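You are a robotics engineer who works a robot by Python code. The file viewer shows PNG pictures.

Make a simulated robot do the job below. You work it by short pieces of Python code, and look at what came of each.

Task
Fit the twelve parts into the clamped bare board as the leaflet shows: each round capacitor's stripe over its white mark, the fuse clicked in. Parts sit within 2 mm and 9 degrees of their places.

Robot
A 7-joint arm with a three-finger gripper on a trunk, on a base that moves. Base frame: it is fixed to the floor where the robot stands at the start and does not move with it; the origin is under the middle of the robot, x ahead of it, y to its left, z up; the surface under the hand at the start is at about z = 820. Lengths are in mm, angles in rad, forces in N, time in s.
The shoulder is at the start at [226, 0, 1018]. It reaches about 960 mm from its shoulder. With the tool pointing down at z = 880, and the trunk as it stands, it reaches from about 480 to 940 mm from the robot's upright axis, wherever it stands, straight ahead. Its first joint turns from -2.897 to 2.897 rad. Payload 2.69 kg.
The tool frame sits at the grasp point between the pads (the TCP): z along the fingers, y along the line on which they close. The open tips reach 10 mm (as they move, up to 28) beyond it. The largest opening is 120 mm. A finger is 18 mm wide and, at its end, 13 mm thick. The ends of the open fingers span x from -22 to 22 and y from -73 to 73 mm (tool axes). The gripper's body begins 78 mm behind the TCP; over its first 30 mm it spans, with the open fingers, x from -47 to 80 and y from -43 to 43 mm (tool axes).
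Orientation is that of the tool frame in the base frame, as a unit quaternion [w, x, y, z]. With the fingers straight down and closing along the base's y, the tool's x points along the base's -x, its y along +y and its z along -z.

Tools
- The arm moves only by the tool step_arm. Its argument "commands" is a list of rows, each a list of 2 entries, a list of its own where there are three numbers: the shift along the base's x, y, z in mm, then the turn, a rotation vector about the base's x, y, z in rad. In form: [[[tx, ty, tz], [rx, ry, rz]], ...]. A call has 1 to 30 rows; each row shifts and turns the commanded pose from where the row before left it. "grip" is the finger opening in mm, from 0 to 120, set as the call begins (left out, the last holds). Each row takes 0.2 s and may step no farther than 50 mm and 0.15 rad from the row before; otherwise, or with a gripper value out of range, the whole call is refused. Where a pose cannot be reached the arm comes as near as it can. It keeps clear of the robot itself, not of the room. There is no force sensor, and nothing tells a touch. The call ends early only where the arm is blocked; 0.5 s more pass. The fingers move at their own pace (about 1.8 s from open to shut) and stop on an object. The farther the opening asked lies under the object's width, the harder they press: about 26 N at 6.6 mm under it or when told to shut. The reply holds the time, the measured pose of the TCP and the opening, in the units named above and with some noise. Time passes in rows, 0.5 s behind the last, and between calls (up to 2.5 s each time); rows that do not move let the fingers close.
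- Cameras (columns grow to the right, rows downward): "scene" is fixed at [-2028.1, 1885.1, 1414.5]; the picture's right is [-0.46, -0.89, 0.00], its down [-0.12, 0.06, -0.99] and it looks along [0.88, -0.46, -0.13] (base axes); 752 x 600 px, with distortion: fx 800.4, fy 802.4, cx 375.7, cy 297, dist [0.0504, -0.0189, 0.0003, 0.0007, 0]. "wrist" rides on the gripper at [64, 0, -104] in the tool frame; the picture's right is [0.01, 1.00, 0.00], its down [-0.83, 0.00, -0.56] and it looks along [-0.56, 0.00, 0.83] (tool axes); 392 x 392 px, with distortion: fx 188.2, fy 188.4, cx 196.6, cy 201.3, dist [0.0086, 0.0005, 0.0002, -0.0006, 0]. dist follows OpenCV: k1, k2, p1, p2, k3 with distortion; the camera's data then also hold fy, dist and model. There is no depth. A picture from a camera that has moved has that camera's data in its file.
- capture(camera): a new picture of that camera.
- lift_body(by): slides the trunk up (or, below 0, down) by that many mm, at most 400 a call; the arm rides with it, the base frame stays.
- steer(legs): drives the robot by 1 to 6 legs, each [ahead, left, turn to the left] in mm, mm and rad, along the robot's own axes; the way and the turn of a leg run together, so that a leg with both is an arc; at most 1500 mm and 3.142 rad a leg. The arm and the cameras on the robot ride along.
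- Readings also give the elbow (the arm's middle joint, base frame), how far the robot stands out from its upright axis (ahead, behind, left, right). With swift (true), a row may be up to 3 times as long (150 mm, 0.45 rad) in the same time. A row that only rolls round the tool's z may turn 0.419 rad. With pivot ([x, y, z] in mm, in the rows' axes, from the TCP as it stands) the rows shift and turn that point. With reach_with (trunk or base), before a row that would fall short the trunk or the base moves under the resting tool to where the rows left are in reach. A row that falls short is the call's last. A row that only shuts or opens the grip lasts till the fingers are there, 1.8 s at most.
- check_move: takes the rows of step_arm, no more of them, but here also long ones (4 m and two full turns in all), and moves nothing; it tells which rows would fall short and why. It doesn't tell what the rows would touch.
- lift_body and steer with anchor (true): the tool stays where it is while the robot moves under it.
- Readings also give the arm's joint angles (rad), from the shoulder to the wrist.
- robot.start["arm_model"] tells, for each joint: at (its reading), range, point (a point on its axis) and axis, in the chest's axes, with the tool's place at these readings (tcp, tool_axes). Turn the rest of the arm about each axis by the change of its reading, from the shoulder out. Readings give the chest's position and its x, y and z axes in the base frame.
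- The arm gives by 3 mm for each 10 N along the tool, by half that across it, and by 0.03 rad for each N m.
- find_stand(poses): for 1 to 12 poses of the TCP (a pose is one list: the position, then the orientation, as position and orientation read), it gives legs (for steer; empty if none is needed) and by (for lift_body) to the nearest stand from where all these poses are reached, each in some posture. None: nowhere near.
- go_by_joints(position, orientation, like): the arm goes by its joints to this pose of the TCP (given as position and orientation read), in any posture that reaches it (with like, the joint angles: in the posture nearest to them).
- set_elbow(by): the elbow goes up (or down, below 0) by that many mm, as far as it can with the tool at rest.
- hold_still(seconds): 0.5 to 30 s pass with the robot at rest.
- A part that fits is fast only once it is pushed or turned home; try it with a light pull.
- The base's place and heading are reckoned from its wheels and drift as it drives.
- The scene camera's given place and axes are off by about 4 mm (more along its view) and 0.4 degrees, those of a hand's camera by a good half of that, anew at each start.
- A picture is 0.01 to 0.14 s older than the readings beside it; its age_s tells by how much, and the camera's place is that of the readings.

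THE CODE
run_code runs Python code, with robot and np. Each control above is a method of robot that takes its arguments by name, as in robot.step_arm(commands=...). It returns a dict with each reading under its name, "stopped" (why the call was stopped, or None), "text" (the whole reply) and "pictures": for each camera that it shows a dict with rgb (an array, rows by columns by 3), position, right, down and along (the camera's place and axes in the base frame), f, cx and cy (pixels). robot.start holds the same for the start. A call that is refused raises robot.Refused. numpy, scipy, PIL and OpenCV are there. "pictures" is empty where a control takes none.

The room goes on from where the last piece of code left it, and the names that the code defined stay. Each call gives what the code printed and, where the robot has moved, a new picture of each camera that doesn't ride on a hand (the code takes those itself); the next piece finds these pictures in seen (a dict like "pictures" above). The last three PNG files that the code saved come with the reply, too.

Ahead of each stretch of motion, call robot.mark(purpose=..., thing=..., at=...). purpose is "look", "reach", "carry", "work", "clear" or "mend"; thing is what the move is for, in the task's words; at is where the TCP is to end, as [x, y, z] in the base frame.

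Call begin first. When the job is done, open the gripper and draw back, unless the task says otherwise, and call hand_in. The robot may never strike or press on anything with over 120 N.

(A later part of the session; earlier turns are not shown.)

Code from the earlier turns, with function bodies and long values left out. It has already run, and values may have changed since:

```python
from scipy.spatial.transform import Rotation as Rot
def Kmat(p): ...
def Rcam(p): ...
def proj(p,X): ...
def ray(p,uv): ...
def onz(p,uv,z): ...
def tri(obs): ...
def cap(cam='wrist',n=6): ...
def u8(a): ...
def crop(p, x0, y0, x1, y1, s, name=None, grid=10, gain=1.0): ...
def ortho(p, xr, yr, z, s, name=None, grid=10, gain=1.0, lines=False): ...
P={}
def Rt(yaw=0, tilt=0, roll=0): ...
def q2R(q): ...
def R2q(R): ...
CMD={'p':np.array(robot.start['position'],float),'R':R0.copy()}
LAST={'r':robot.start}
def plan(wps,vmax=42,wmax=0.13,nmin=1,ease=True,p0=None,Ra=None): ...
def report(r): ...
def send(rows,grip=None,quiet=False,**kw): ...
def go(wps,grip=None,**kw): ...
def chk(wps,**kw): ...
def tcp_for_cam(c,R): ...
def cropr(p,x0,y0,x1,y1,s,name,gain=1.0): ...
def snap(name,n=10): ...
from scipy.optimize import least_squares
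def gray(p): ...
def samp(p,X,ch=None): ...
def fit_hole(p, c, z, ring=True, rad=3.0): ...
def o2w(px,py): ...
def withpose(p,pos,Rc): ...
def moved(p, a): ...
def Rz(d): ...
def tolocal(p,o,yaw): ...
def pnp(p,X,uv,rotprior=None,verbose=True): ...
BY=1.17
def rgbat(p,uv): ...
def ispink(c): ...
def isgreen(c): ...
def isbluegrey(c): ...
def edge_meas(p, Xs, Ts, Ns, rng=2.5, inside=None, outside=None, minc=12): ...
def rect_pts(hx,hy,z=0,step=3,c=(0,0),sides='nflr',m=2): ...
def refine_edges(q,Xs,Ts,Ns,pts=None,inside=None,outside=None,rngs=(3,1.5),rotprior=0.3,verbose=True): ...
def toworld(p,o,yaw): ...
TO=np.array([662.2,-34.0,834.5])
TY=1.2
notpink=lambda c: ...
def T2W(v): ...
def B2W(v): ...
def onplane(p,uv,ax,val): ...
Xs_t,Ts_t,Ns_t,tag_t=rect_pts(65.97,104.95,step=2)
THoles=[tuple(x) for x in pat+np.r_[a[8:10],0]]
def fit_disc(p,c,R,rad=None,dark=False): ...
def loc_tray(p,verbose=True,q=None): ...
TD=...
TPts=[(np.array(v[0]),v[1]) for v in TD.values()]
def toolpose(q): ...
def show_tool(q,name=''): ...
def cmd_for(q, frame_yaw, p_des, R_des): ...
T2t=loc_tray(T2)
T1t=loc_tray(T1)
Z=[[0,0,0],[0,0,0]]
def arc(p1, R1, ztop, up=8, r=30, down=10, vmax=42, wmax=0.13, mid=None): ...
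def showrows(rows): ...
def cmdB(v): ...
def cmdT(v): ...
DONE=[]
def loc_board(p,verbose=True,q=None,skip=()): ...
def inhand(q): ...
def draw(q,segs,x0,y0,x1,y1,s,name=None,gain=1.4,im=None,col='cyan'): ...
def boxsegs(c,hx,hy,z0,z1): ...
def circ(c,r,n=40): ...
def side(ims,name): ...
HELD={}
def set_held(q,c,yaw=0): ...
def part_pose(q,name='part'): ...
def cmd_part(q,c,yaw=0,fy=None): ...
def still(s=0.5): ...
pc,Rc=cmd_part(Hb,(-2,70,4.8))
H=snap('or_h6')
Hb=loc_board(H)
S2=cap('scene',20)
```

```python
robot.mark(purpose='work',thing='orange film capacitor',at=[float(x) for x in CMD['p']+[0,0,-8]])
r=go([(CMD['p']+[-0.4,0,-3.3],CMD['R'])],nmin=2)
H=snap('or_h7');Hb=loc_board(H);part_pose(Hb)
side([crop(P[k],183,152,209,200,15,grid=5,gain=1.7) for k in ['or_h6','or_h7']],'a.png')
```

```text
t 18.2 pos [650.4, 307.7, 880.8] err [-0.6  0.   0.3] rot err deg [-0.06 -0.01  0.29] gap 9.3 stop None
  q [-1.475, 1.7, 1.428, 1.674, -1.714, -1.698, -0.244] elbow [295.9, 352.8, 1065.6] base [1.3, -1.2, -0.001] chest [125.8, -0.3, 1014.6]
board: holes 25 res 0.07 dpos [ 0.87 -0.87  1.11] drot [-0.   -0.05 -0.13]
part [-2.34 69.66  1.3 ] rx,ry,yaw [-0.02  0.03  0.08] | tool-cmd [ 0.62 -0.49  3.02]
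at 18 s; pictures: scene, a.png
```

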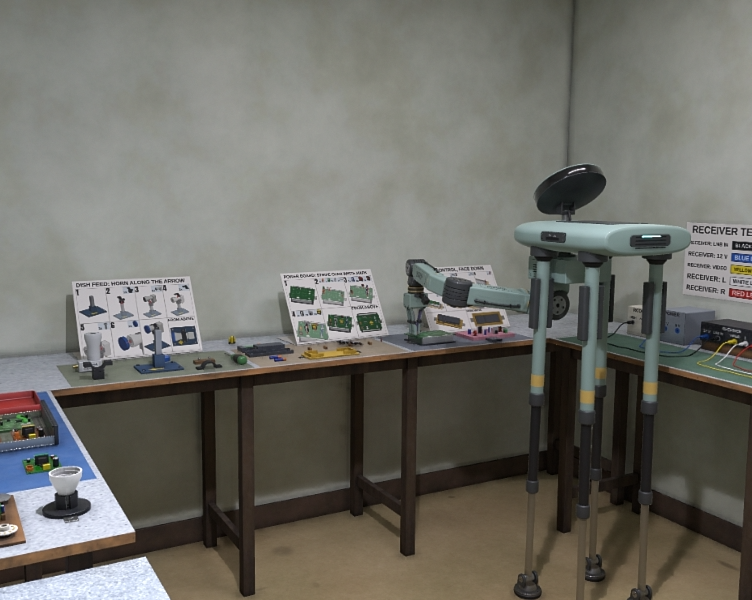

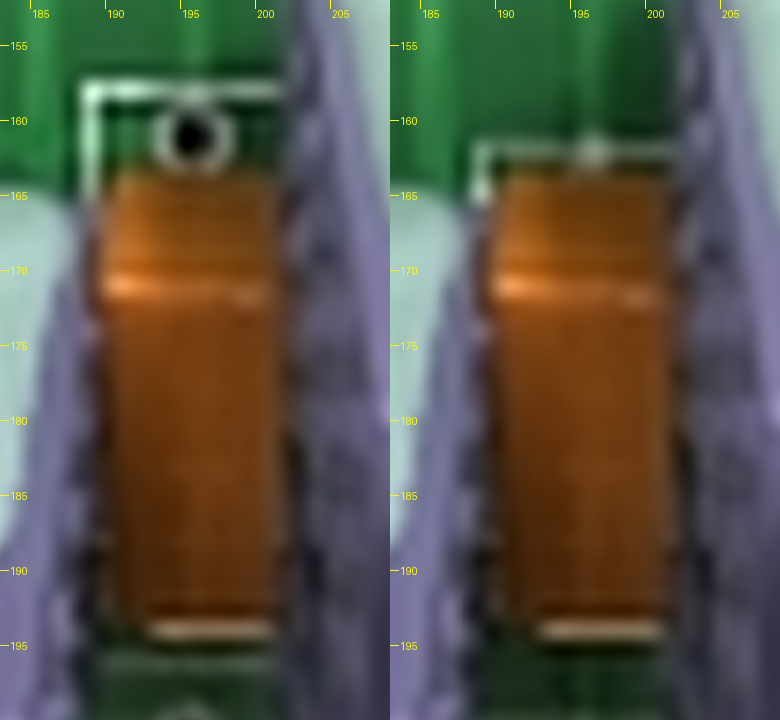

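```python
r=go([(CMD['p']+[0.2,0.2,-5.3],CMD['R'])],nmin=3)
H=snap('or_press');Hb=loc_board(H);part_pose(Hb)
side([crop(P[k],183,152,209,200,15,grid=5,gain=1.7) for k in ['or_h7','or_press']],'a.png')
```

```text
t 19.1 pos [650.6, 308.9, 879.7] err [-0.6  1.   4.5] rot err deg [-0.06 -0.01  0.29] gap 9.3 stop None
  q [-1.475, 1.695, 1.429, 1.67, -1.71, -1.698, -0.241] elbow [296.3, 349.9, 1062.8] base [1.3, -1.2, -0.001] chest [125.4, -0.5, 1014.8]
board: holes 22 res 0.05 dpos [ 0.94 -1.55  1.5 ] drot [ 0.04 -0.05 -0.19]
part [-1.990e+00  7.056e+01  1.000e-02] rx,ry,yaw [ 0.05 -0.08  0.09] | tool-cmd [0.71 0.17 7.03]
at 19 s; pictures: scene, a.png
```

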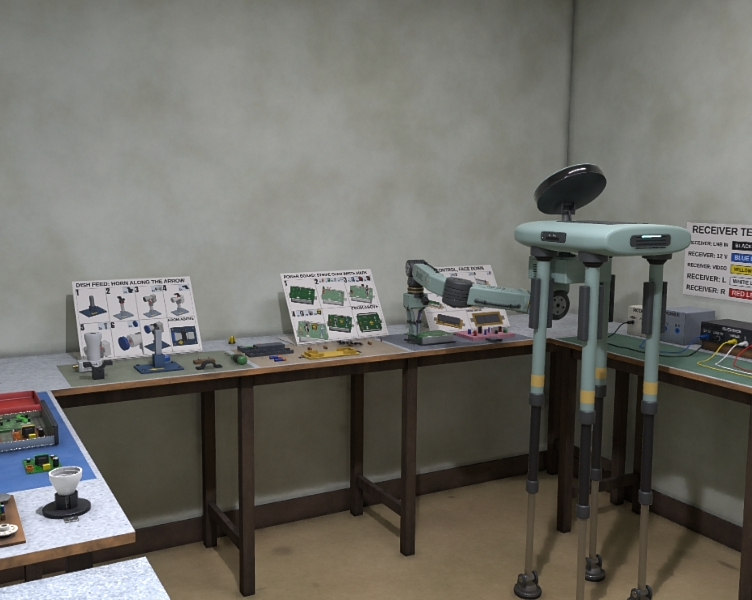

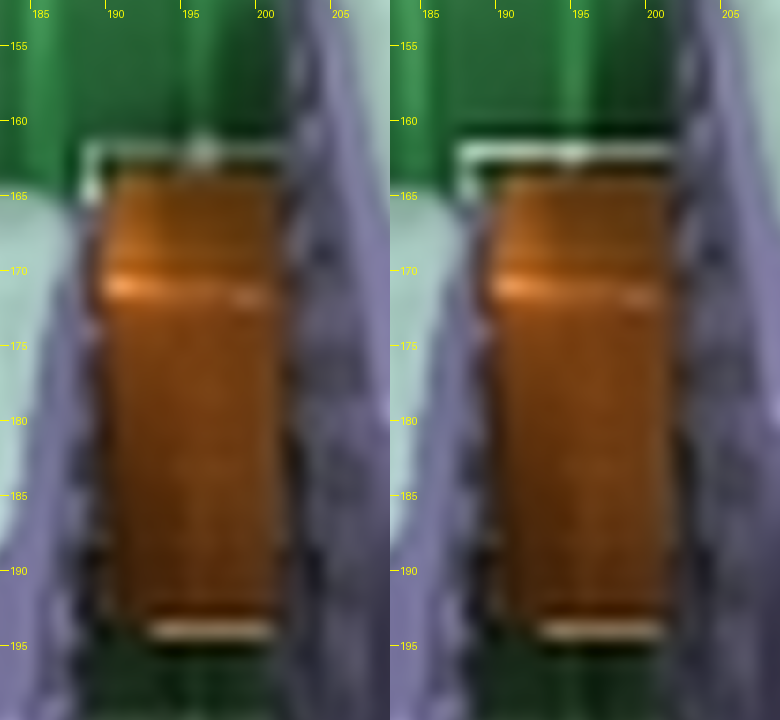

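```python
r=go([(CMD['p']+[0,-0.2,7.0],CMD['R'])],nmin=3)
H=snap('or_pull');Hb=loc_board(H);part_pose(Hb)
side([crop(P[k],183,152,209,200,15,grid=5,gain=1.7) for k in ['or_press','or_pull']],'a.png')
```

```text
t 20.1 pos [650.6, 309.7, 882.7] err [-0.6  2.   0.5] rot err deg [-0.06  0.1   0.29] gap 9.3 stop None
  q [-1.47, 1.698, 1.424, 1.665, -1.716, -1.707, -0.243] elbow [298.1, 351.9, 1064.3] base [1.3, -1.2, -0.001] chest [125.7, -0.2, 1014.6]
board: holes 24 res 0.07 dpos [ 0.14 -0.19 -0.17] drot [ 0.02 -0.11 -0.2 ]
part [-1.46 70.34  2.53] rx,ry,yaw [-0.02  0.2   0.11] | tool-cmd [1.39 0.19 2.55]
at 20 s; pictures: scene, a.png
```

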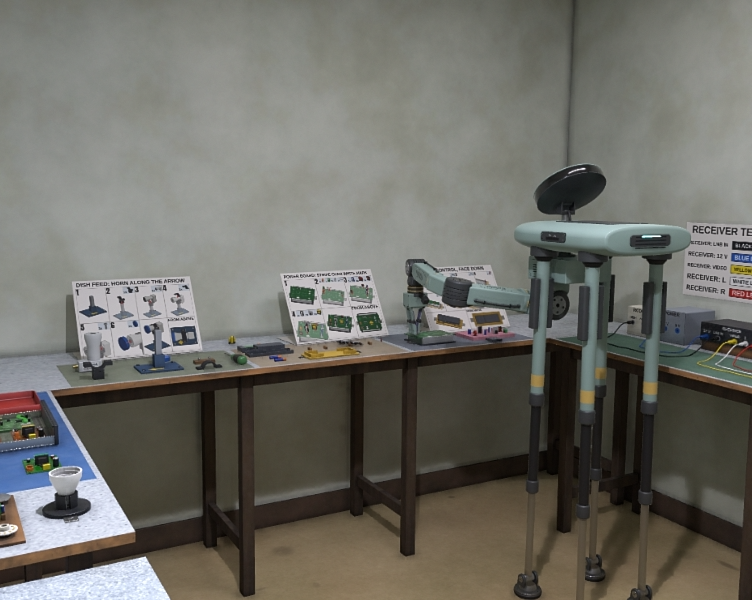

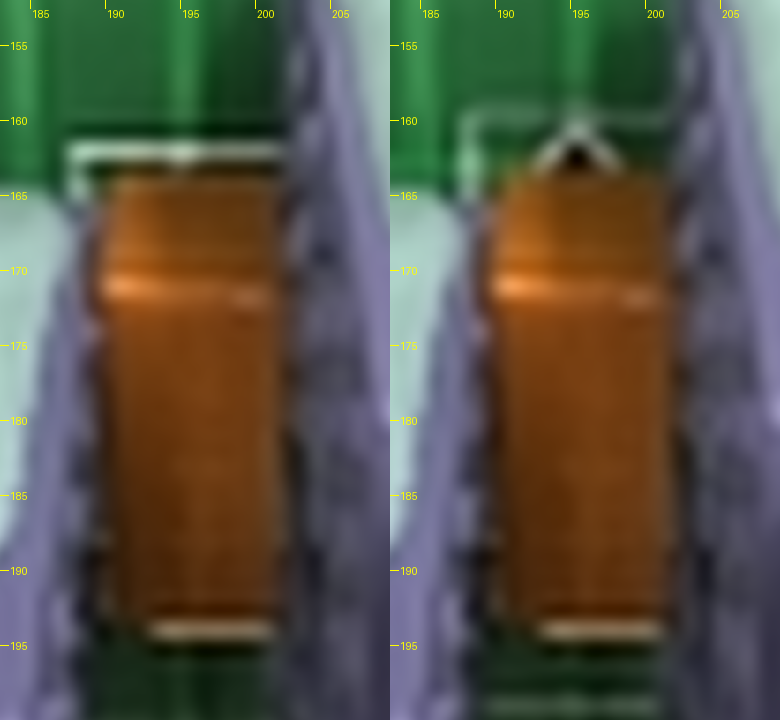

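```python
r=go([(CMD['p']+[-0.2,-0.2,-10.5],CMD['R'])],nmin=4)
H=snap('or_press2');Hb=loc_board(H);part_pose(Hb)
r=go([(CMD['p']+[0,0,9.8],CMD['R'])],nmin=3)
H=snap('or_pull2');Hb=loc_board(H);part_pose(Hb)
side([crop(P[k],183,152,209,200,15,grid=5,gain=1.7) for k in ['or_press','or_press2','or_pull2']],'a.png')
```

```text
t 21.2 pos [652.1, 308.5, 880.3] err [1.1 1.  8.6] rot err deg [ 0.06 -0.13  0.41] gap 9.3 stop None
  q [-1.473, 1.693, 1.44, 1.674, -1.705, -1.688, -0.244] elbow [295.5, 352.1, 1066.3] base [1.3, -1.2, -0.001] chest [125.5, -0.0, 1020.4]
board: holes 23 res 0.06 dpos [ 0.57 -1.57 -0.51] drot [ 0.16 -0.1  -0.22]
part [-1.460e+00  6.981e+01 -4.000e-02] rx,ry,yaw [ 0.16 -0.13  0.12] | tool-cmd [ 1.42 -0.24 10.48]
t 22.2 pos [650.7, 308.3, 883.2] err [-0.3  0.8  1.7] rot err deg [-0.06 -0.01  0.29] gap 9.3 stop None
  q [-1.471, 1.696, 1.431, 1.672, -1.71, -1.698, -0.244] elbow [295.5, 350.8, 1069.3] base [1.3, -1.2, -0.001] chest [125.6, 1.8, 1018.7]
board: holes 22 res 0.07 dpos [-0.35 -1.5  -0.43] drot [ 0.15 -0.06 -0.18]
part [-1.83 69.6   2.27] rx,ry,yaw [0.06 0.02 0.09] | tool-cmd [ 1.13 -0.4   2.99]
at 22 s; pictures: scene, a.png
```

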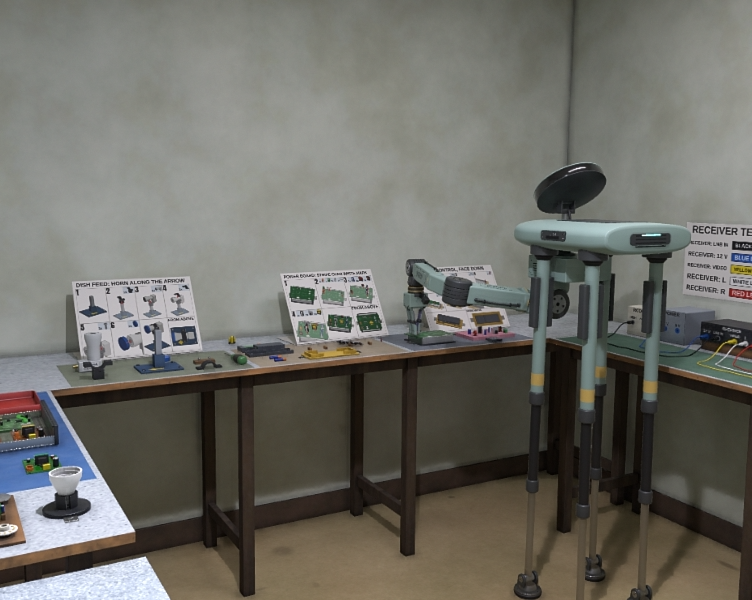

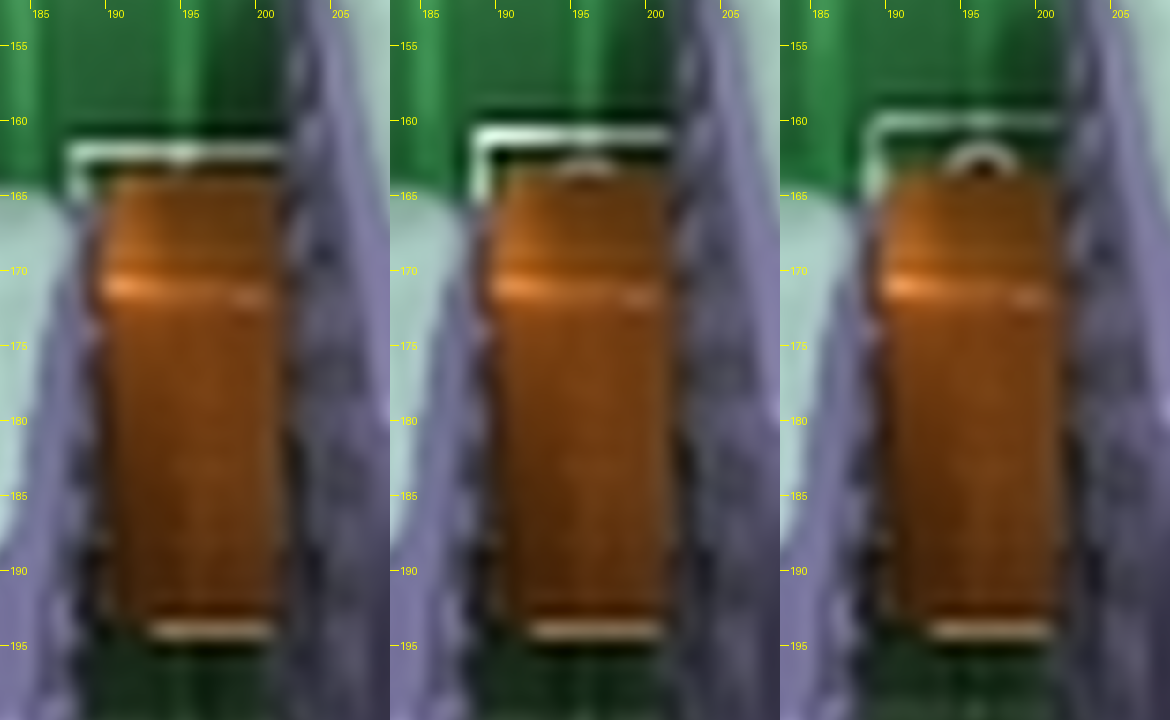

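```python
r=go([(CMD['p']+[-0.3,0.2,-3.8],CMD['R'])],nmin=2)
H=snap('or_set');Hb=loc_board(H);c,_=part_pose(Hb)
if abs(c[2])<0.5:
    robot.mark(purpose='clear',thing='orange film capacitor',at=[float(x) for x in CMD['p']+[0,0,25]])
    r=send([Z],grip=25)
    H=snap('or_open');Hb=loc_board(H);show_tool(Hb)
    draw(Hb,boxsegs((-2,70),9,4,0,14),160,140,235,210,14,'a.png')
```

```text
t 22.8 pos [651.5, 308.7, 879.4] err [0.8 1.  1.7] rot err deg [-0.06 -0.13  0.29] gap 9.3 stop None
  q [-1.473, 1.691, 1.435, 1.676, -1.705, -1.693, -0.244] elbow [296.1, 352.3, 1066.7] base [1.3, -1.2, -0.001] chest [125.5, 1.7, 1018.8]
board: holes 24 res 0.07 dpos [1.03 0.04 0.68] drot [ 0.03 -0.08 -0.13]
part [-1.51 69.56  0.56] rx,ry,yaw [ 0.03 -0.05  0.07] | tool-cmd [ 1.7  -0.63  5.08]
at 23 s; pictures: scene
```

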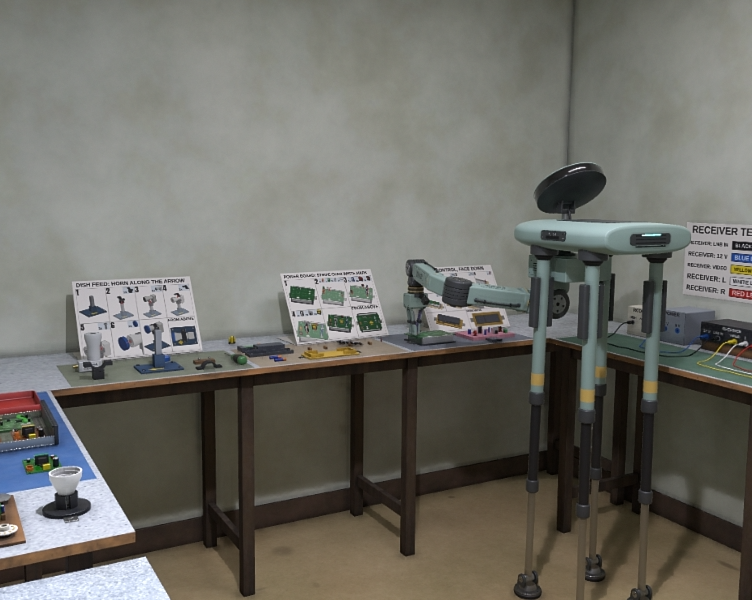

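```python
robot.mark(purpose='clear',thing='orange film capacitor',at=[float(x) for x in CMD['p']+[0,0,25]])
r=send([Z],grip=26)
H=snap('or_open');Hb=loc_board(H);show_tool(Hb)
draw(Hb,boxsegs((-2,70),9,4,0,14),160,140,235,210,14,'a.png')
```

```text
t 23.6 pos [651.2, 308.9, 879.2] err [0.5 1.2 1.5] rot err deg [-0.06 -0.13  0.29] gap 26.3 stop None
  q [-1.475, 1.689, 1.435, 1.677, -1.703, -1.691, -0.246] elbow [294.9, 351.8, 1066.8] base [1.3, -1.2, -0.001] chest [125.6, 1.7, 1018.7]
board: holes 22 res 0.06 dpos [ 0.42 -2.34  1.29] drot [ 0.06 -0.13 -0.15]
 tool [-1.83 69.33 30.26] tip [-1.77 69.4   2.26] rx,ry,yaw [ 0.14 -0.11  0.2 ]
at 24 s; pictures: scene, a.png
```

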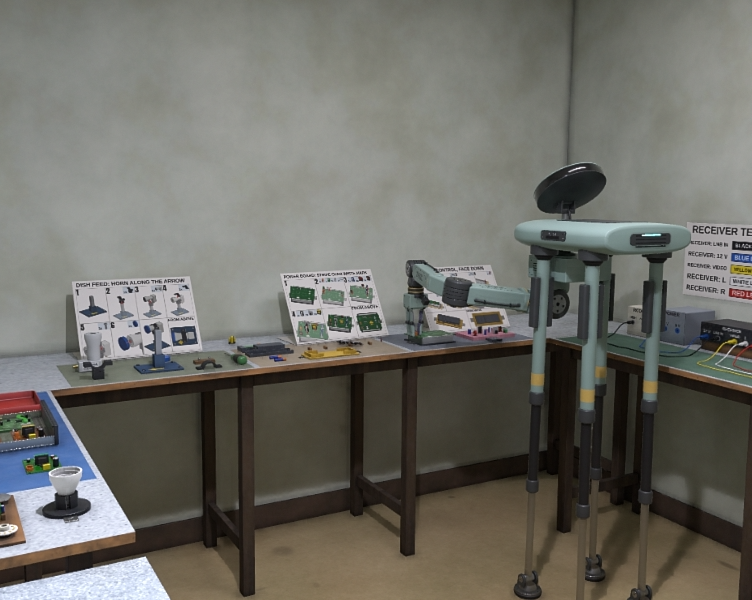

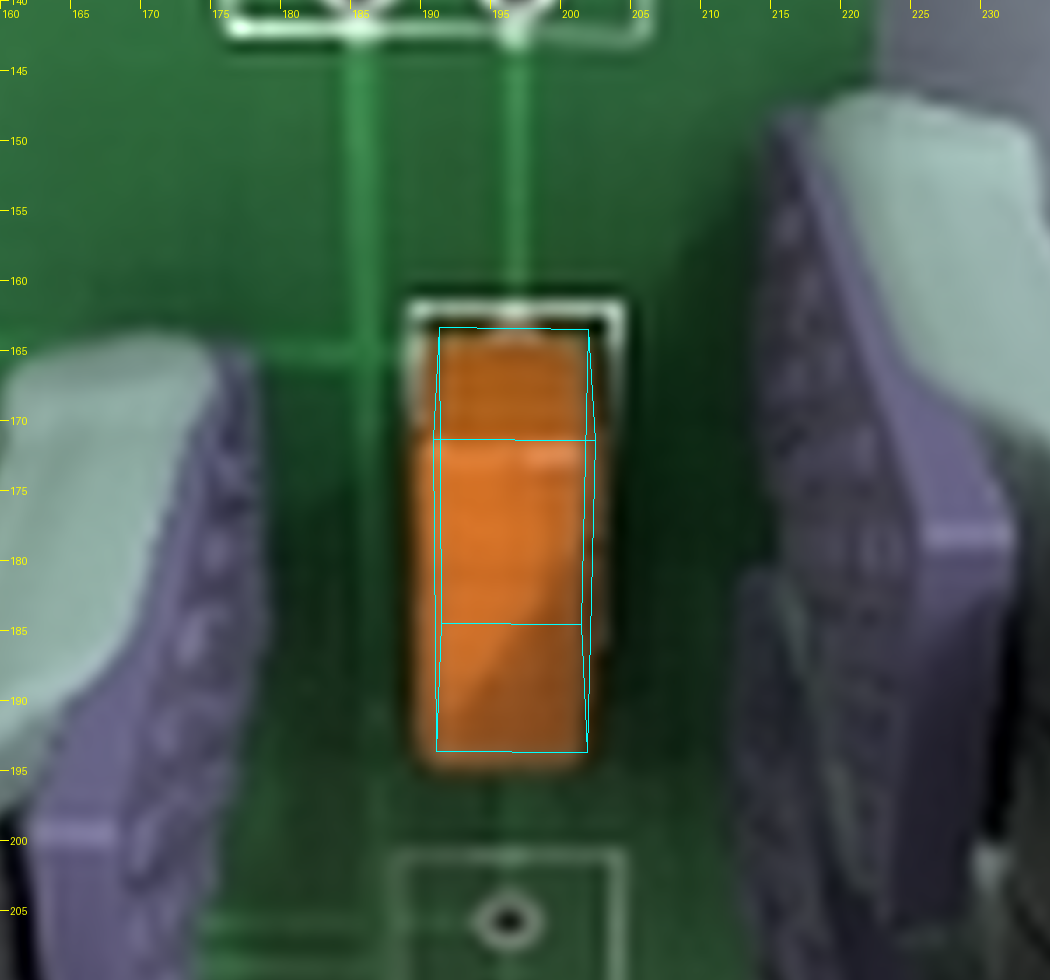

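```python
DONE.append('orange')
THoles+= [(47.5,-25,0),(32.5,-25,0)]
def fly(p1,R1,ztop,up=8,tail=(5,2.5),grip=None,mid=None,dry=False,**kw):
    rows=arc(np.array(p1)+[0,0,sum(tail)],R1,ztop,up=up,mid=mid,**kw)+[[[0,0,-float(t)],[0,0,0]] for t in tail]
    showrows(rows)
    c=robot.check_move(commands=rows[:30])['text']
    if dry or 'every row is in reach' not in c: print(c); return None
    return send(rows,grip)
OFFB=np.array([0.6,-0.5,3.0]);OFFT=np.array([1.0,-1.9,3.3])
robot.mark(purpose='reach',thing='green terminal block',at=[float(x) for x in cmdT((-40,-75.1,32))])
r=fly(cmdT((-40,-75.1,46)),Rt(TY+0.1),912,up=14)
G=snap('te_h');Gt=loc_tray(G);show_tool(Gt);print(toolpose(Gt)[0]-Rz(TY).T@(CMD['p']-TO))
crop(G,0,0,392,300,4,'a.png',grid=20,gain=1.2)
draw(Gt,boxsegs((-40,-75),8,6,0,14),160,130,235,210,14,'b.png')
```

```text
16 [[651, 308, 892], [650, 300, 908], [648, 262, 912], [645, 224, 912], [642, 185, 912], [640, 146, 912], [637, 108, 912], [635, 69, 912], [632, 31, 912], [629, -8, 912], [627, -46, 912], [624, -85, 912], [623, -108, 896], [623, -108, 885], [623, -108, 880], [623, -108, 877]]
t 27.1 pos [623.3, -107.5, 878.2] err [0.6 0.5 1. ] rot err deg [ 0.   -0.11  0.3 ] gap 26.3 stop None
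  q [-0.817, 1.855, 1.464, 2.089, -1.869, -1.52, -1.307] elbow [487.7, 223.1, 1122.4] base [1.3, -1.2, -0.001] chest [126.0, 0.4, 1017.0]
tray: holes 3 discs 4 res 0.12 dpos [ 1.1  -2.24  1.34] drot [ 0.03 -0.15 -0.11]
 tool [-39.88 -76.02  46.3 ] tip [-39.82 -75.92  18.3 ] rx,ry,yaw [ 0.21 -0.11  0.21]
[ 1.12335678 -2.82150775  3.60350464]
at 27 s; pictures: scene, a.png, b.png
```

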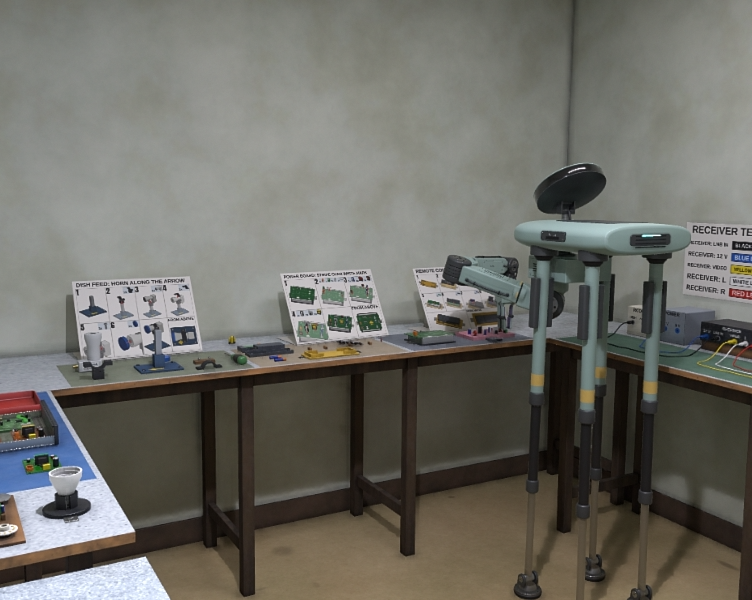

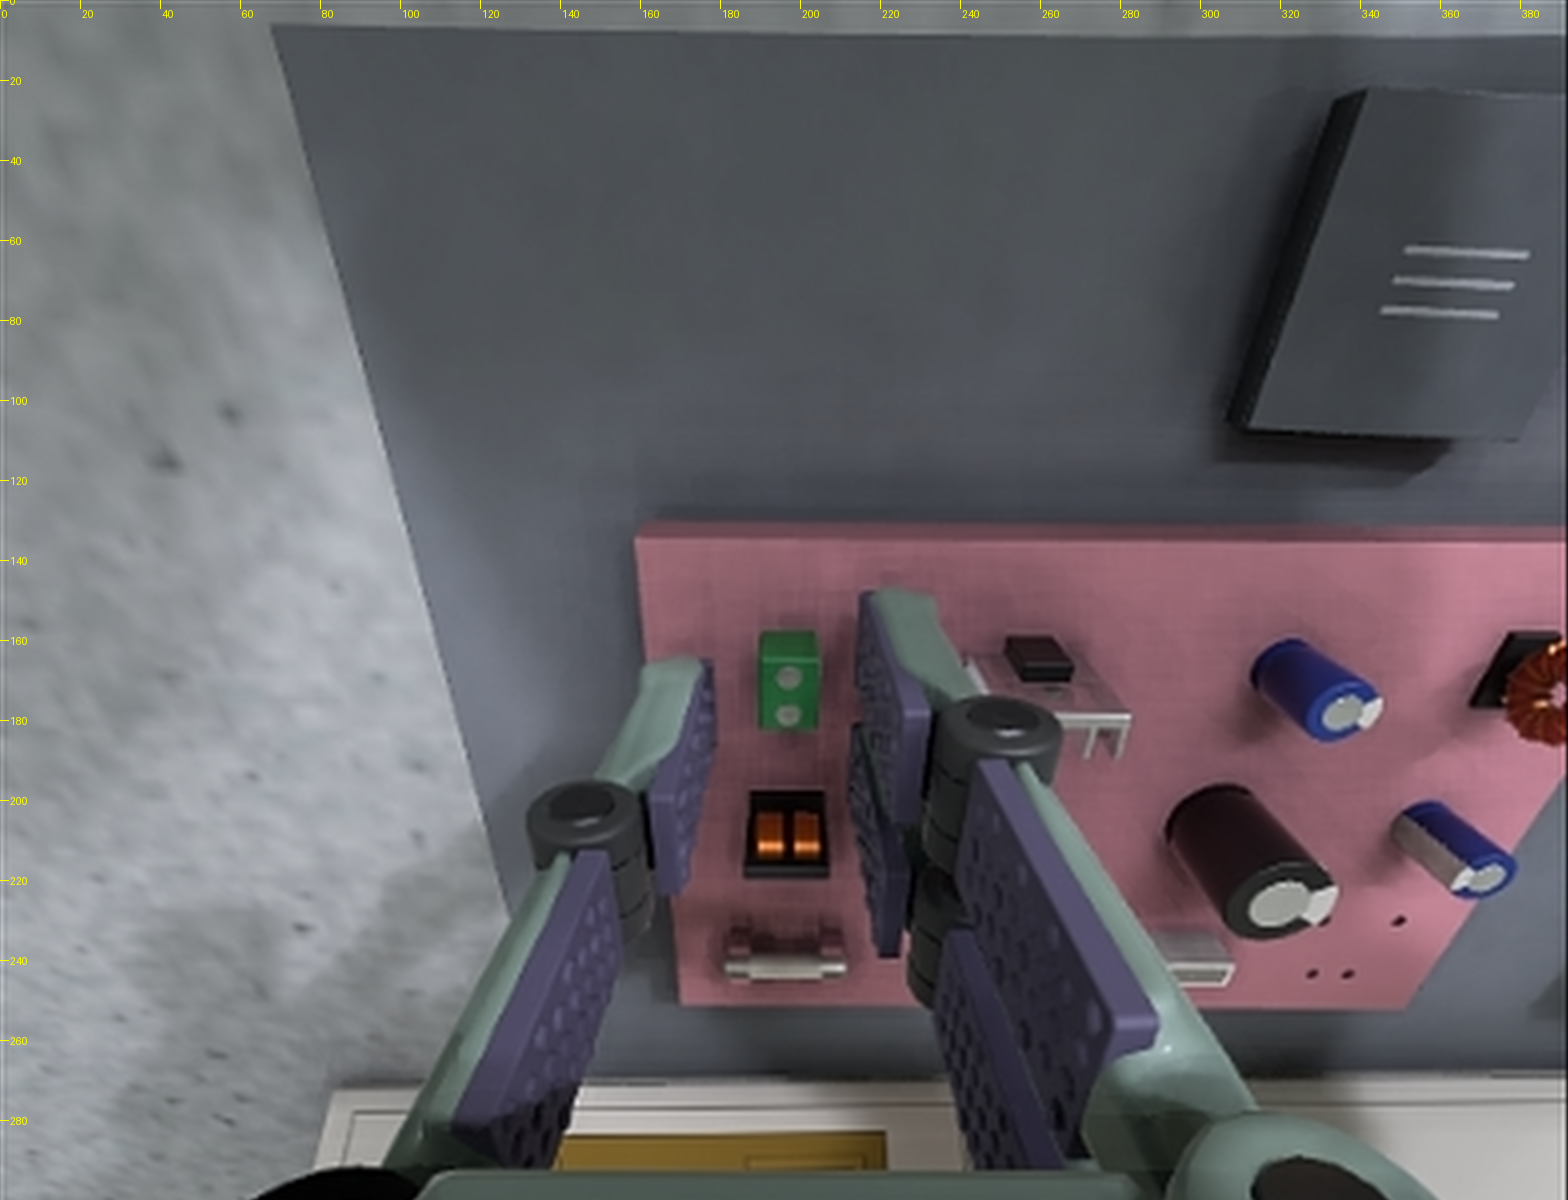

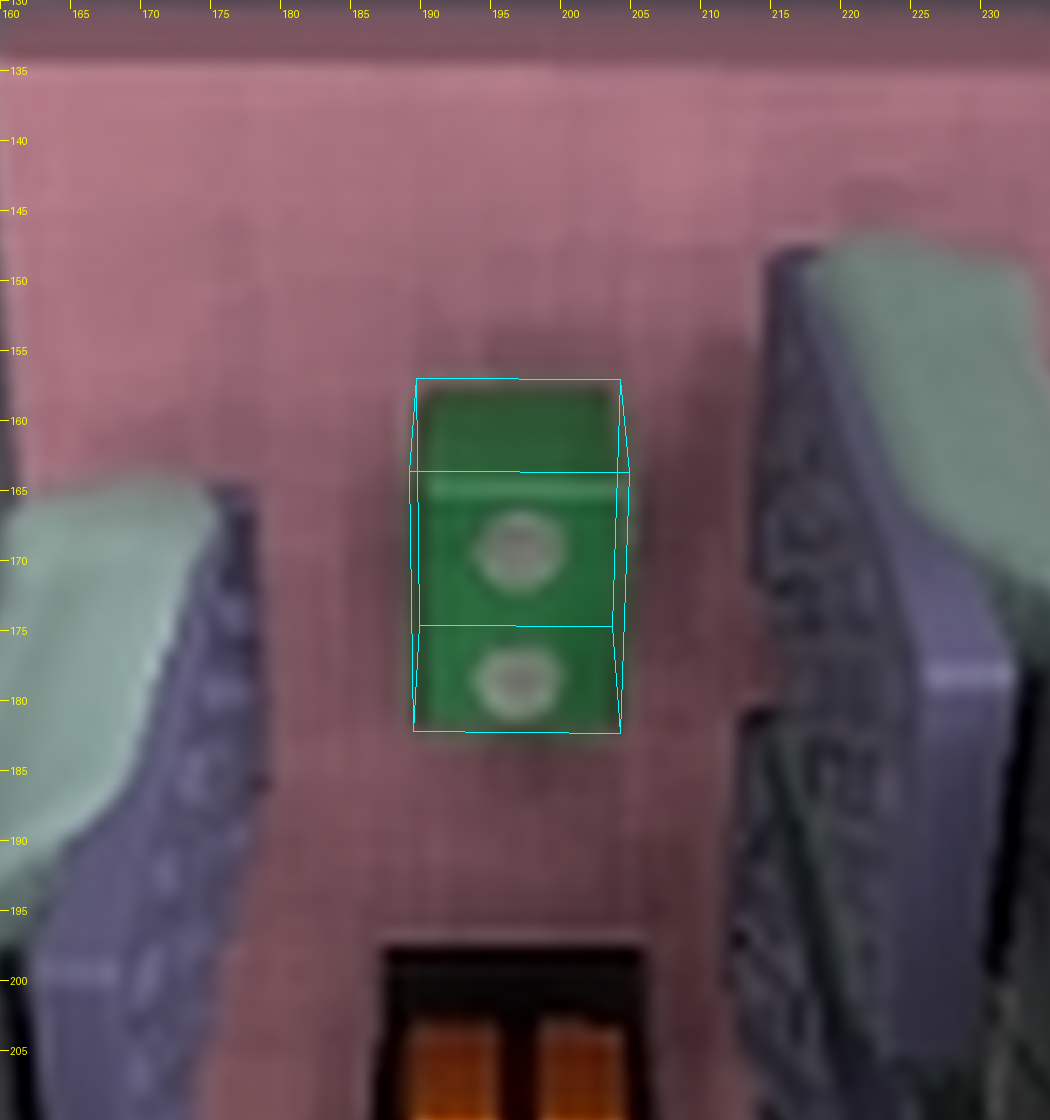

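```python
def loc_tray(p,verbose=True,q=None):
    q0=tolocal(p,TO,TY); q=moved(q0,np.r_[0.8,-2.3,1.0,0,0,0]) if q is None else q
    c=q['position']; vis={'n':c[0]<-66,'f':c[0]>66,'l':c[1]>105,'r':c[1]<-105}
    def run(q,pts,rngs,rp):
        qa=q;a=np.zeros(6)
        for rg in rngs:
            I=[];U=[];N=[]
            for sd in 'nflr':
                m=np.where(tag_t==sd)[0]
                idx,uv,n=edge_meas(q,Xs_t[m],Ts_t[m],Ns_t[m],rg,ispink,(lambda c:(c[0]>c[1]*1.2)) if vis[sd] else isbluegrey)
                if len(idx): I+=list(m[idx]);U+=list(uv);N+=list(n)
            I=np.array(I,int);U=np.array(U);N=np.array(N)
            def f(a):
                qq=moved(qa,a); r=((proj(qq,Xs_t[I])-U)*N).sum(1)/0.5
                if pts is not None and len(pts[0]): r=np.r_[r,(proj(qq,pts[0])-pts[1]).ravel()/0.1]
                return np.r_[r,a[3:]/np.radians(rp),a[:3]/3]
            a=least_squares(f,a,loss='soft_l1',x_scale=[1,1,1,.01,.01,.01]).x;q=moved(qa,a)
        return q,len(I)
    q,ne=run(q,None,(4,2),0.12)
    for it in range(2):
        Xp=[];Up=[]
        for h in THoles:
            u=proj(q,h)[0]
            if not((u>5).all() and u[0]<386 and u[1]<285): continue
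            r=fit_hole(q,h,0,ring=False,rad=2.4)
            if r and r[2]>0.85 and r[3][1]<-30 and np.linalg.norm(r[0]-h[:2])<(1.5,0.6)[it]: Xp.append(h);Up.append(r[1])
        nh=len(Xp)
        for c_,R in TPts:
            u=proj(q,c_)[0]
            if not((u>12).all() and u[0]<380 and u[1]<280): continue
            try: r=fit_disc(q,c_,R)
            except Exception: r=None
            if r and r[2]>0.9 and abs(r[3]-R)<0.3 and np.linalg.norm(r[0]-c_[:2])<(1.5,0.6)[it]: Xp.append(c_);Up.append(r[1])
        q,ne=run(q,(np.array(Xp,float),np.array(Up)),(1.5,),0.3)
    if verbose: print('tray: edges',ne,'holes',nh,'discs',len(Xp)-nh,'res',np.round(np.sqrt(((proj(q,Xp)-np.array(Up))**2).mean()),2) if Xp else None,'dpos',np.round(q['position']-q0['position'],2),'drot',np.round(np.degrees(Rot.from_matrix(Rcam(q).T@Rcam(q0)).as_rotvec()),2),'tool-cmd',np.round(toolpose(q)[0]-Rz(TY).T@(p['cmd_p']-TO),2))
    return q
def drop_disc(*ks):
    global TPts
    for k in ks: TD.pop(k,None)
    TPts=[(np.array(v[0]),v[1]) for v in TD.values()]
Gt=loc_tray(G);show_tool(Gt)
for c in [(-44,-75,14.5),(-36,-75,14.5)]: print(fit_disc(Gt,c,2.3))
for i in ['t1','t2']:
    c=TD[i][0];print(tri([(q,fit_disc(q,c,2.3)[1]) for q in (T1t,T2t,Gt)]))
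pc,Rc=cmd_for(Gt,TY,(-39.9,-75.1,32),Rt(0))
r=go([(pc,Rc)],vmax=9)
r=send([Z],grip=0)
drop_disc('t1','t2')
G=snap('te_grip');Gt=loc_tray(G);show_tool(Gt)
for c in [(-44,-75,14.5),(-36,-75,14.5)]: print(fit_disc(Gt,c,2.3))
draw(Gt,boxsegs((-40,-75),7.5,5.5,0,14),160,140,235,210,14,'b.png')
```

```text
tray: edges 163 holes 2 discs 4 res 0.11 dpos [ 1.05 -2.22  1.33] drot [ 0.05 -0.14 -0.14] tool-cmd [ 1.07 -2.82  3.59]
 tool [-39.93 -76.02  46.29] tip [-39.88 -75.91  18.29] rx,ry,yaw [ 0.23 -0.11  0.17]
(array([-43.63372901, -74.93675589]), array([197.13256454, 169.36570398]), np.float64(0.8304452504139715), np.float64(2.3548579292927743))
(array([-35.50642734, -75.08423834]), array([196.85399529, 178.78387951]), np.float64(0.9230990513162479), np.float64(2.4077388844681704))
(array([-43.927989  , -74.97139667,  15.1426312 ]), [array([0.03, 0.07]), array([ 0.02, -0.1 ]), array([-0.04, -0.  ])])
(array([-35.816375  , -75.03728779,  15.08541286]), [array([-0.04, -0.07]), array([-0.04,  0.13]), array([ 0.07, -0.01])])
t 28.2 pos [624.8, -107.6, 863.6] err [ 2.  -0.5  0.7] rot err deg [ 0.23 -0.1  -0.1 ] gap 26.3 stop None
  q [-0.819, 1.833, 1.492, 2.098, -1.838, -1.506, -1.299] elbow [487.8, 227.7, 1114.0] base [1.3, -1.2, -0.001] chest [126.0, 0.4, 1017.0]
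t 28.9 pos [624.9, -107.6, 863.5] err [ 2.1 -0.5  0.6] rot err deg [ 0.23 -0.1  -0.1 ] gap 11.8 stop None
  q [-0.819, 1.833, 1.492, 2.098, -1.838, -1.506, -1.299] elbow [487.8, 227.7, 1114.0] base [1.3, -1.2, -0.001] chest [126.0, 0.4, 1017.0]
tray: edges 161 holes 3 discs 2 res 0.07 dpos [-0.08 -1.34  0.61] drot [ 0.06 -0.24 -0.15] tool-cmd [ 2.2  -1.8   3.13]
 tool [-38.76 -74.08  31.54] tip [-38.73 -74.04   3.54] rx,ry,yaw [ 0.09 -0.08 -0.32]
(array([-43.78810279, -74.10311413]), array([195.6851454 , 176.35403316]), np.float64(0.6128488408550907), np.float64(2.344634223759604))
(array([-35.50301338, -73.99669437]), array([195.87132961, 186.62247583]), np.float64(0.9115436164548586), np.float64(2.4037693184328437))
at 29 s; pictures: scene, b.png
```

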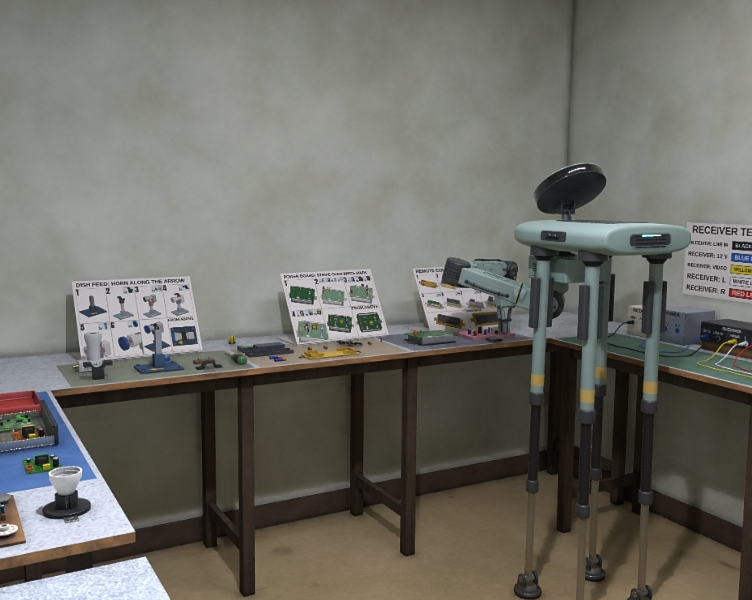

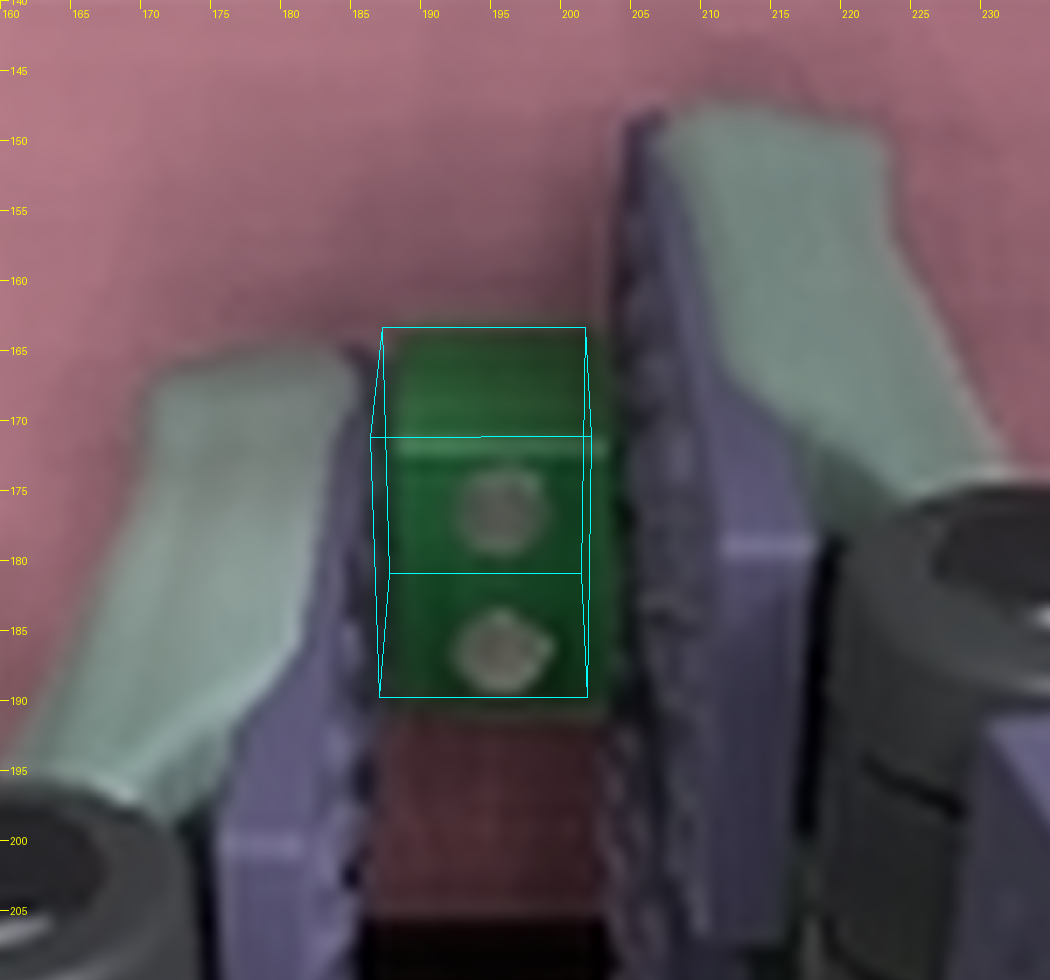

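```python
set_held(Gt,(-39.9,-74.05,0),-0.2)
def cmdB_part(c,yaw=0):
    Rd=Rz(yaw)@HELD['R'].T; return cmdB(np.array(c,float)-Rd@HELD['p']), Rz(BY)@Rd
p1,R1=cmdB_part((32,70,9))
robot.mark(purpose='carry',thing='green terminal block',at=[float(x) for x in p1-[0,0,9]])
r=fly(p1,R1,913,up=9)
H=snap('te_hover');Hb=loc_board(H);c,Rp=part_pose(Hb)
def heldsegs(q,segs):
    p,R=toolpose(q); c=p+R@HELD['p']; Rp=R@HELD['R']; return [s@Rp.T+c for s in segs]
TE=boxsegs((0,0),7.5,5.6,0,14.5)+[circ((-4,0,15.1),2.3),circ((4,0,15.1),2.3)]
draw(Hb,heldsegs(Hb,TE),160,140,235,210,14,'b.png')
```

```text
held [ 1.180e+00 -2.000e-02  3.154e+01]
16 [[623, -107, 872], [623, -107, 892], [627, -81, 913], [633, -41, 913], [639, -2, 913], [645, 38, 913], [651, 77, 913], [657, 117, 913], [663, 156, 913], [669, 196, 913], [675, 235, 913], [681, 274, 913], [686, 305, 906], [687, 309, 896], [687, 309, 891], [687, 309, 888]]
t 32.6 pos [686.5, 310.3, 888.7] err [-0.2  1.6  0.4] rot err deg [-0.09  0.08 -0.02] gap 11.8 stop None
  q [-1.37, 1.712, 1.449, 1.539, -1.71, -1.698, -0.202] elbow [329.5, 343.5, 1075.8] base [1.3, -1.2, -0.001] chest [125.4, -0.2, 1019.2]
board: holes 16 res 0.13 dpos [ 0.61 -1.64 -1.04] drot [ 0.05 -0.37 -0.15]
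part [33.65 70.36  7.77] rx,ry,yaw [-0.01 -0.2  -0.17] | tool-cmd [ 2.15 -0.14  1.77]
at 33 s; pictures: scene, b.png
```

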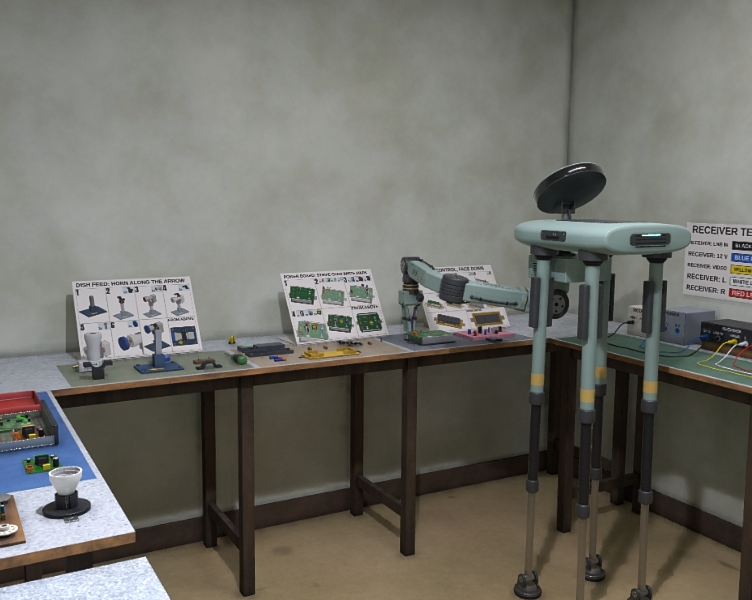

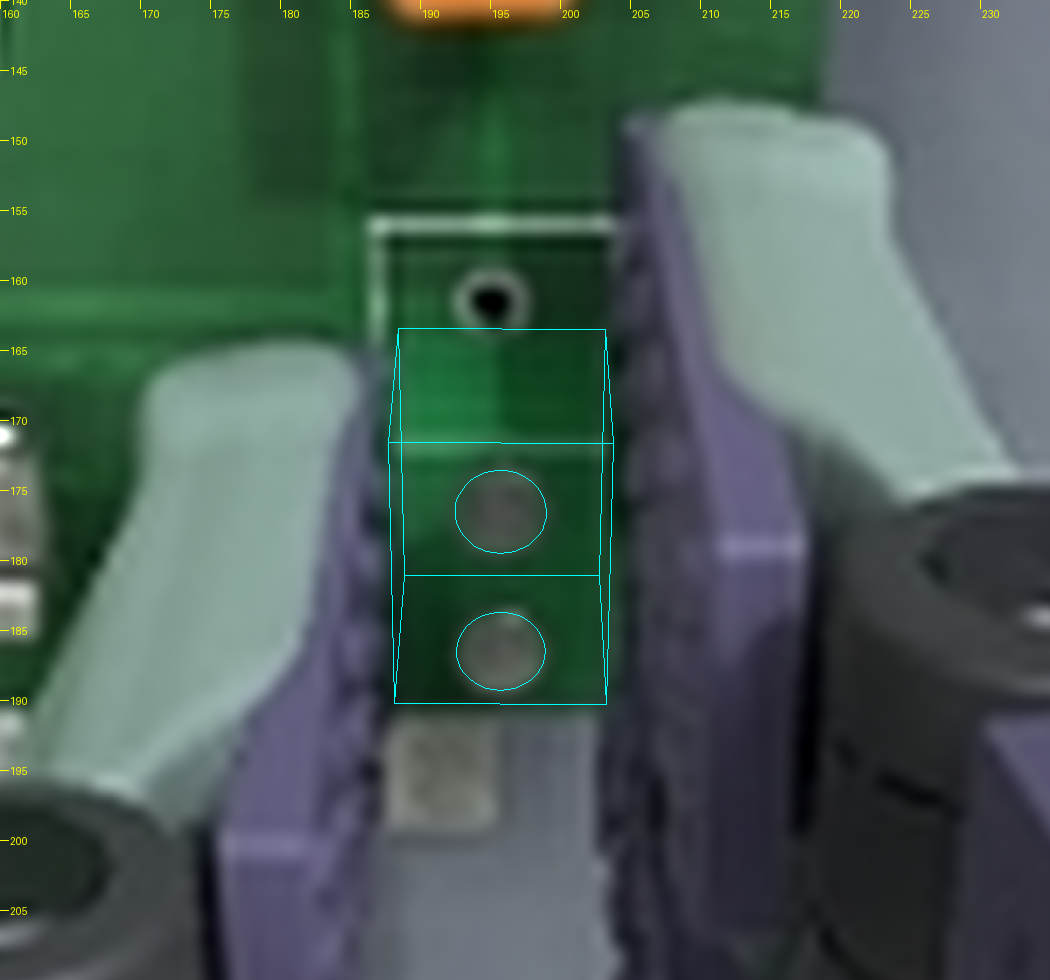

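```python
def step_to(q,c,yaw=0,name='tmp',rot=False,gain=1.0,nmin=2):
    pc,Rc=cmd_part(q,c,yaw); d=pc-CMD['p']; d[:2]*=gain
    r=send(plan([(CMD['p']+d,Rc if rot else CMD['R'])],nmin=nmin)+[Z],quiet=True)
    H=snap(name);Hb=loc_board(H);part_pose(Hb); return Hb
Hb=step_to(Hb,(32,70,4.2),name='te_h2')
draw(Hb,heldsegs(Hb,TE),160,140,235,210,14,'b.png')
```

```text
board: holes 17 res 0.12 dpos [ 1.05 -0.35  0.04] drot [-0.12 -0.05 -0.2 ]
part [31.33 70.39  4.95] rx,ry,yaw [-0.21  0.08 -0.19] | tool-cmd [1.52 0.36 2.52]
at 33 s; pictures: scene, b.png
```

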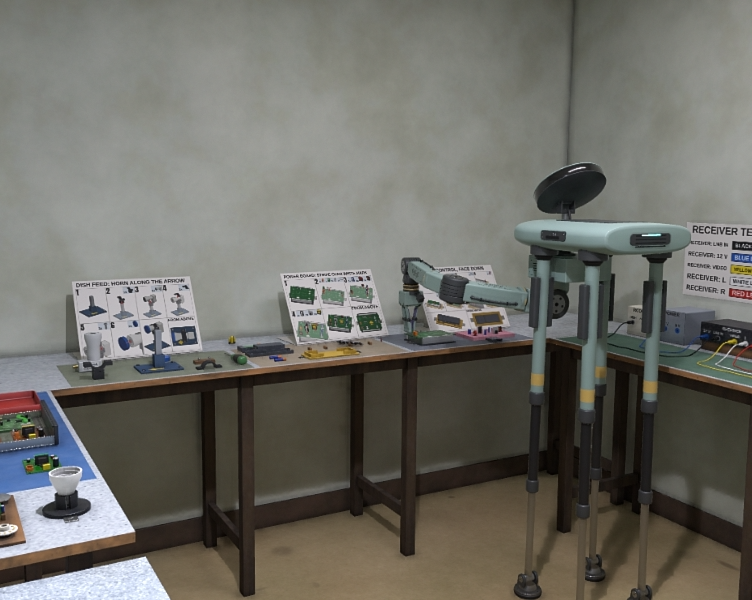

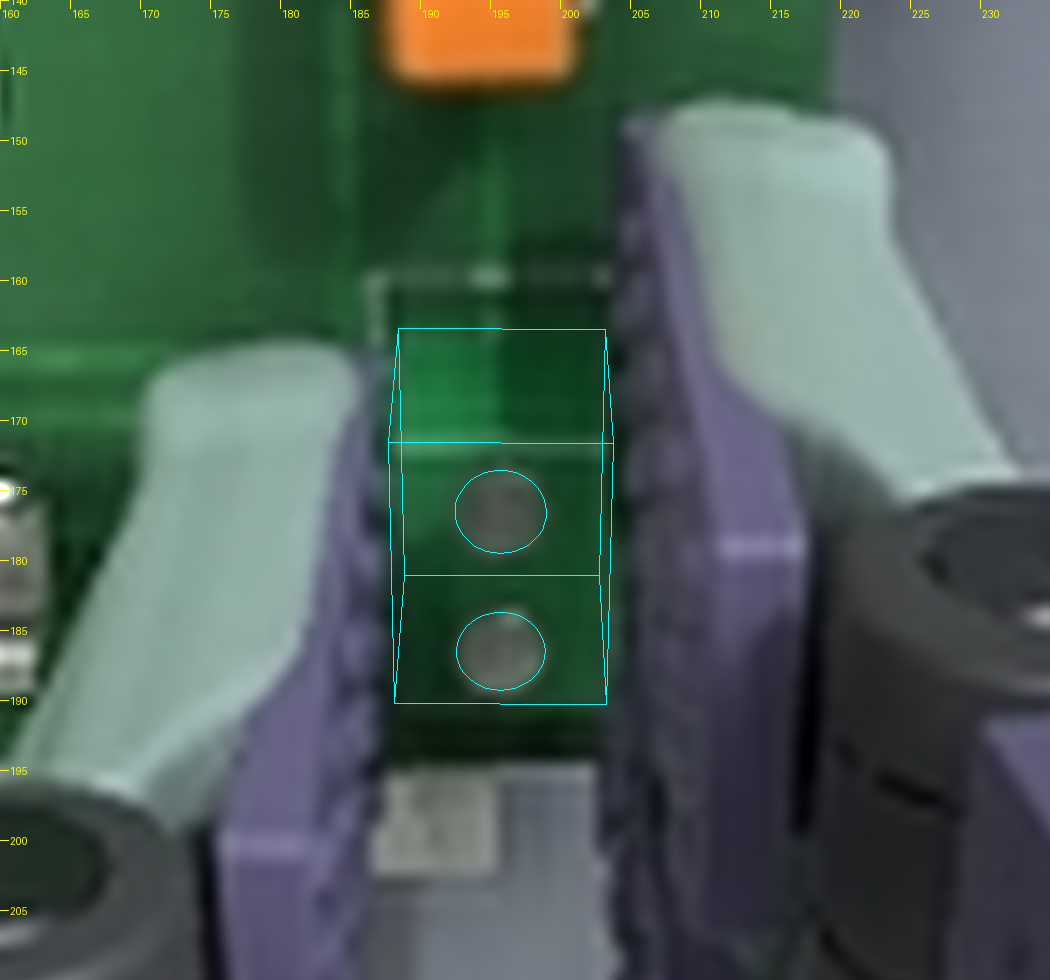

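```python
robot.mark(purpose='work',thing='green terminal block',at=[float(x) for x in CMD['p']-[0,0,5]])
Hb=step_to(Hb,(32,70,-1.8),name='te_h3',nmin=3)
draw(Hb,heldsegs(Hb,TE),160,140,235,210,14,'b.png')
```

```text
board: holes 18 res 0.1 dpos [-0.35 -1.05  0.6 ] drot [ 0.   -0.35 -0.18]
part [31.87 69.43 -0.24] rx,ry,yaw [-0.02 -0.16 -0.19] | tool-cmd [ 1.31 -0.2   4.08]
at 34 s; pictures: scene, b.png
```

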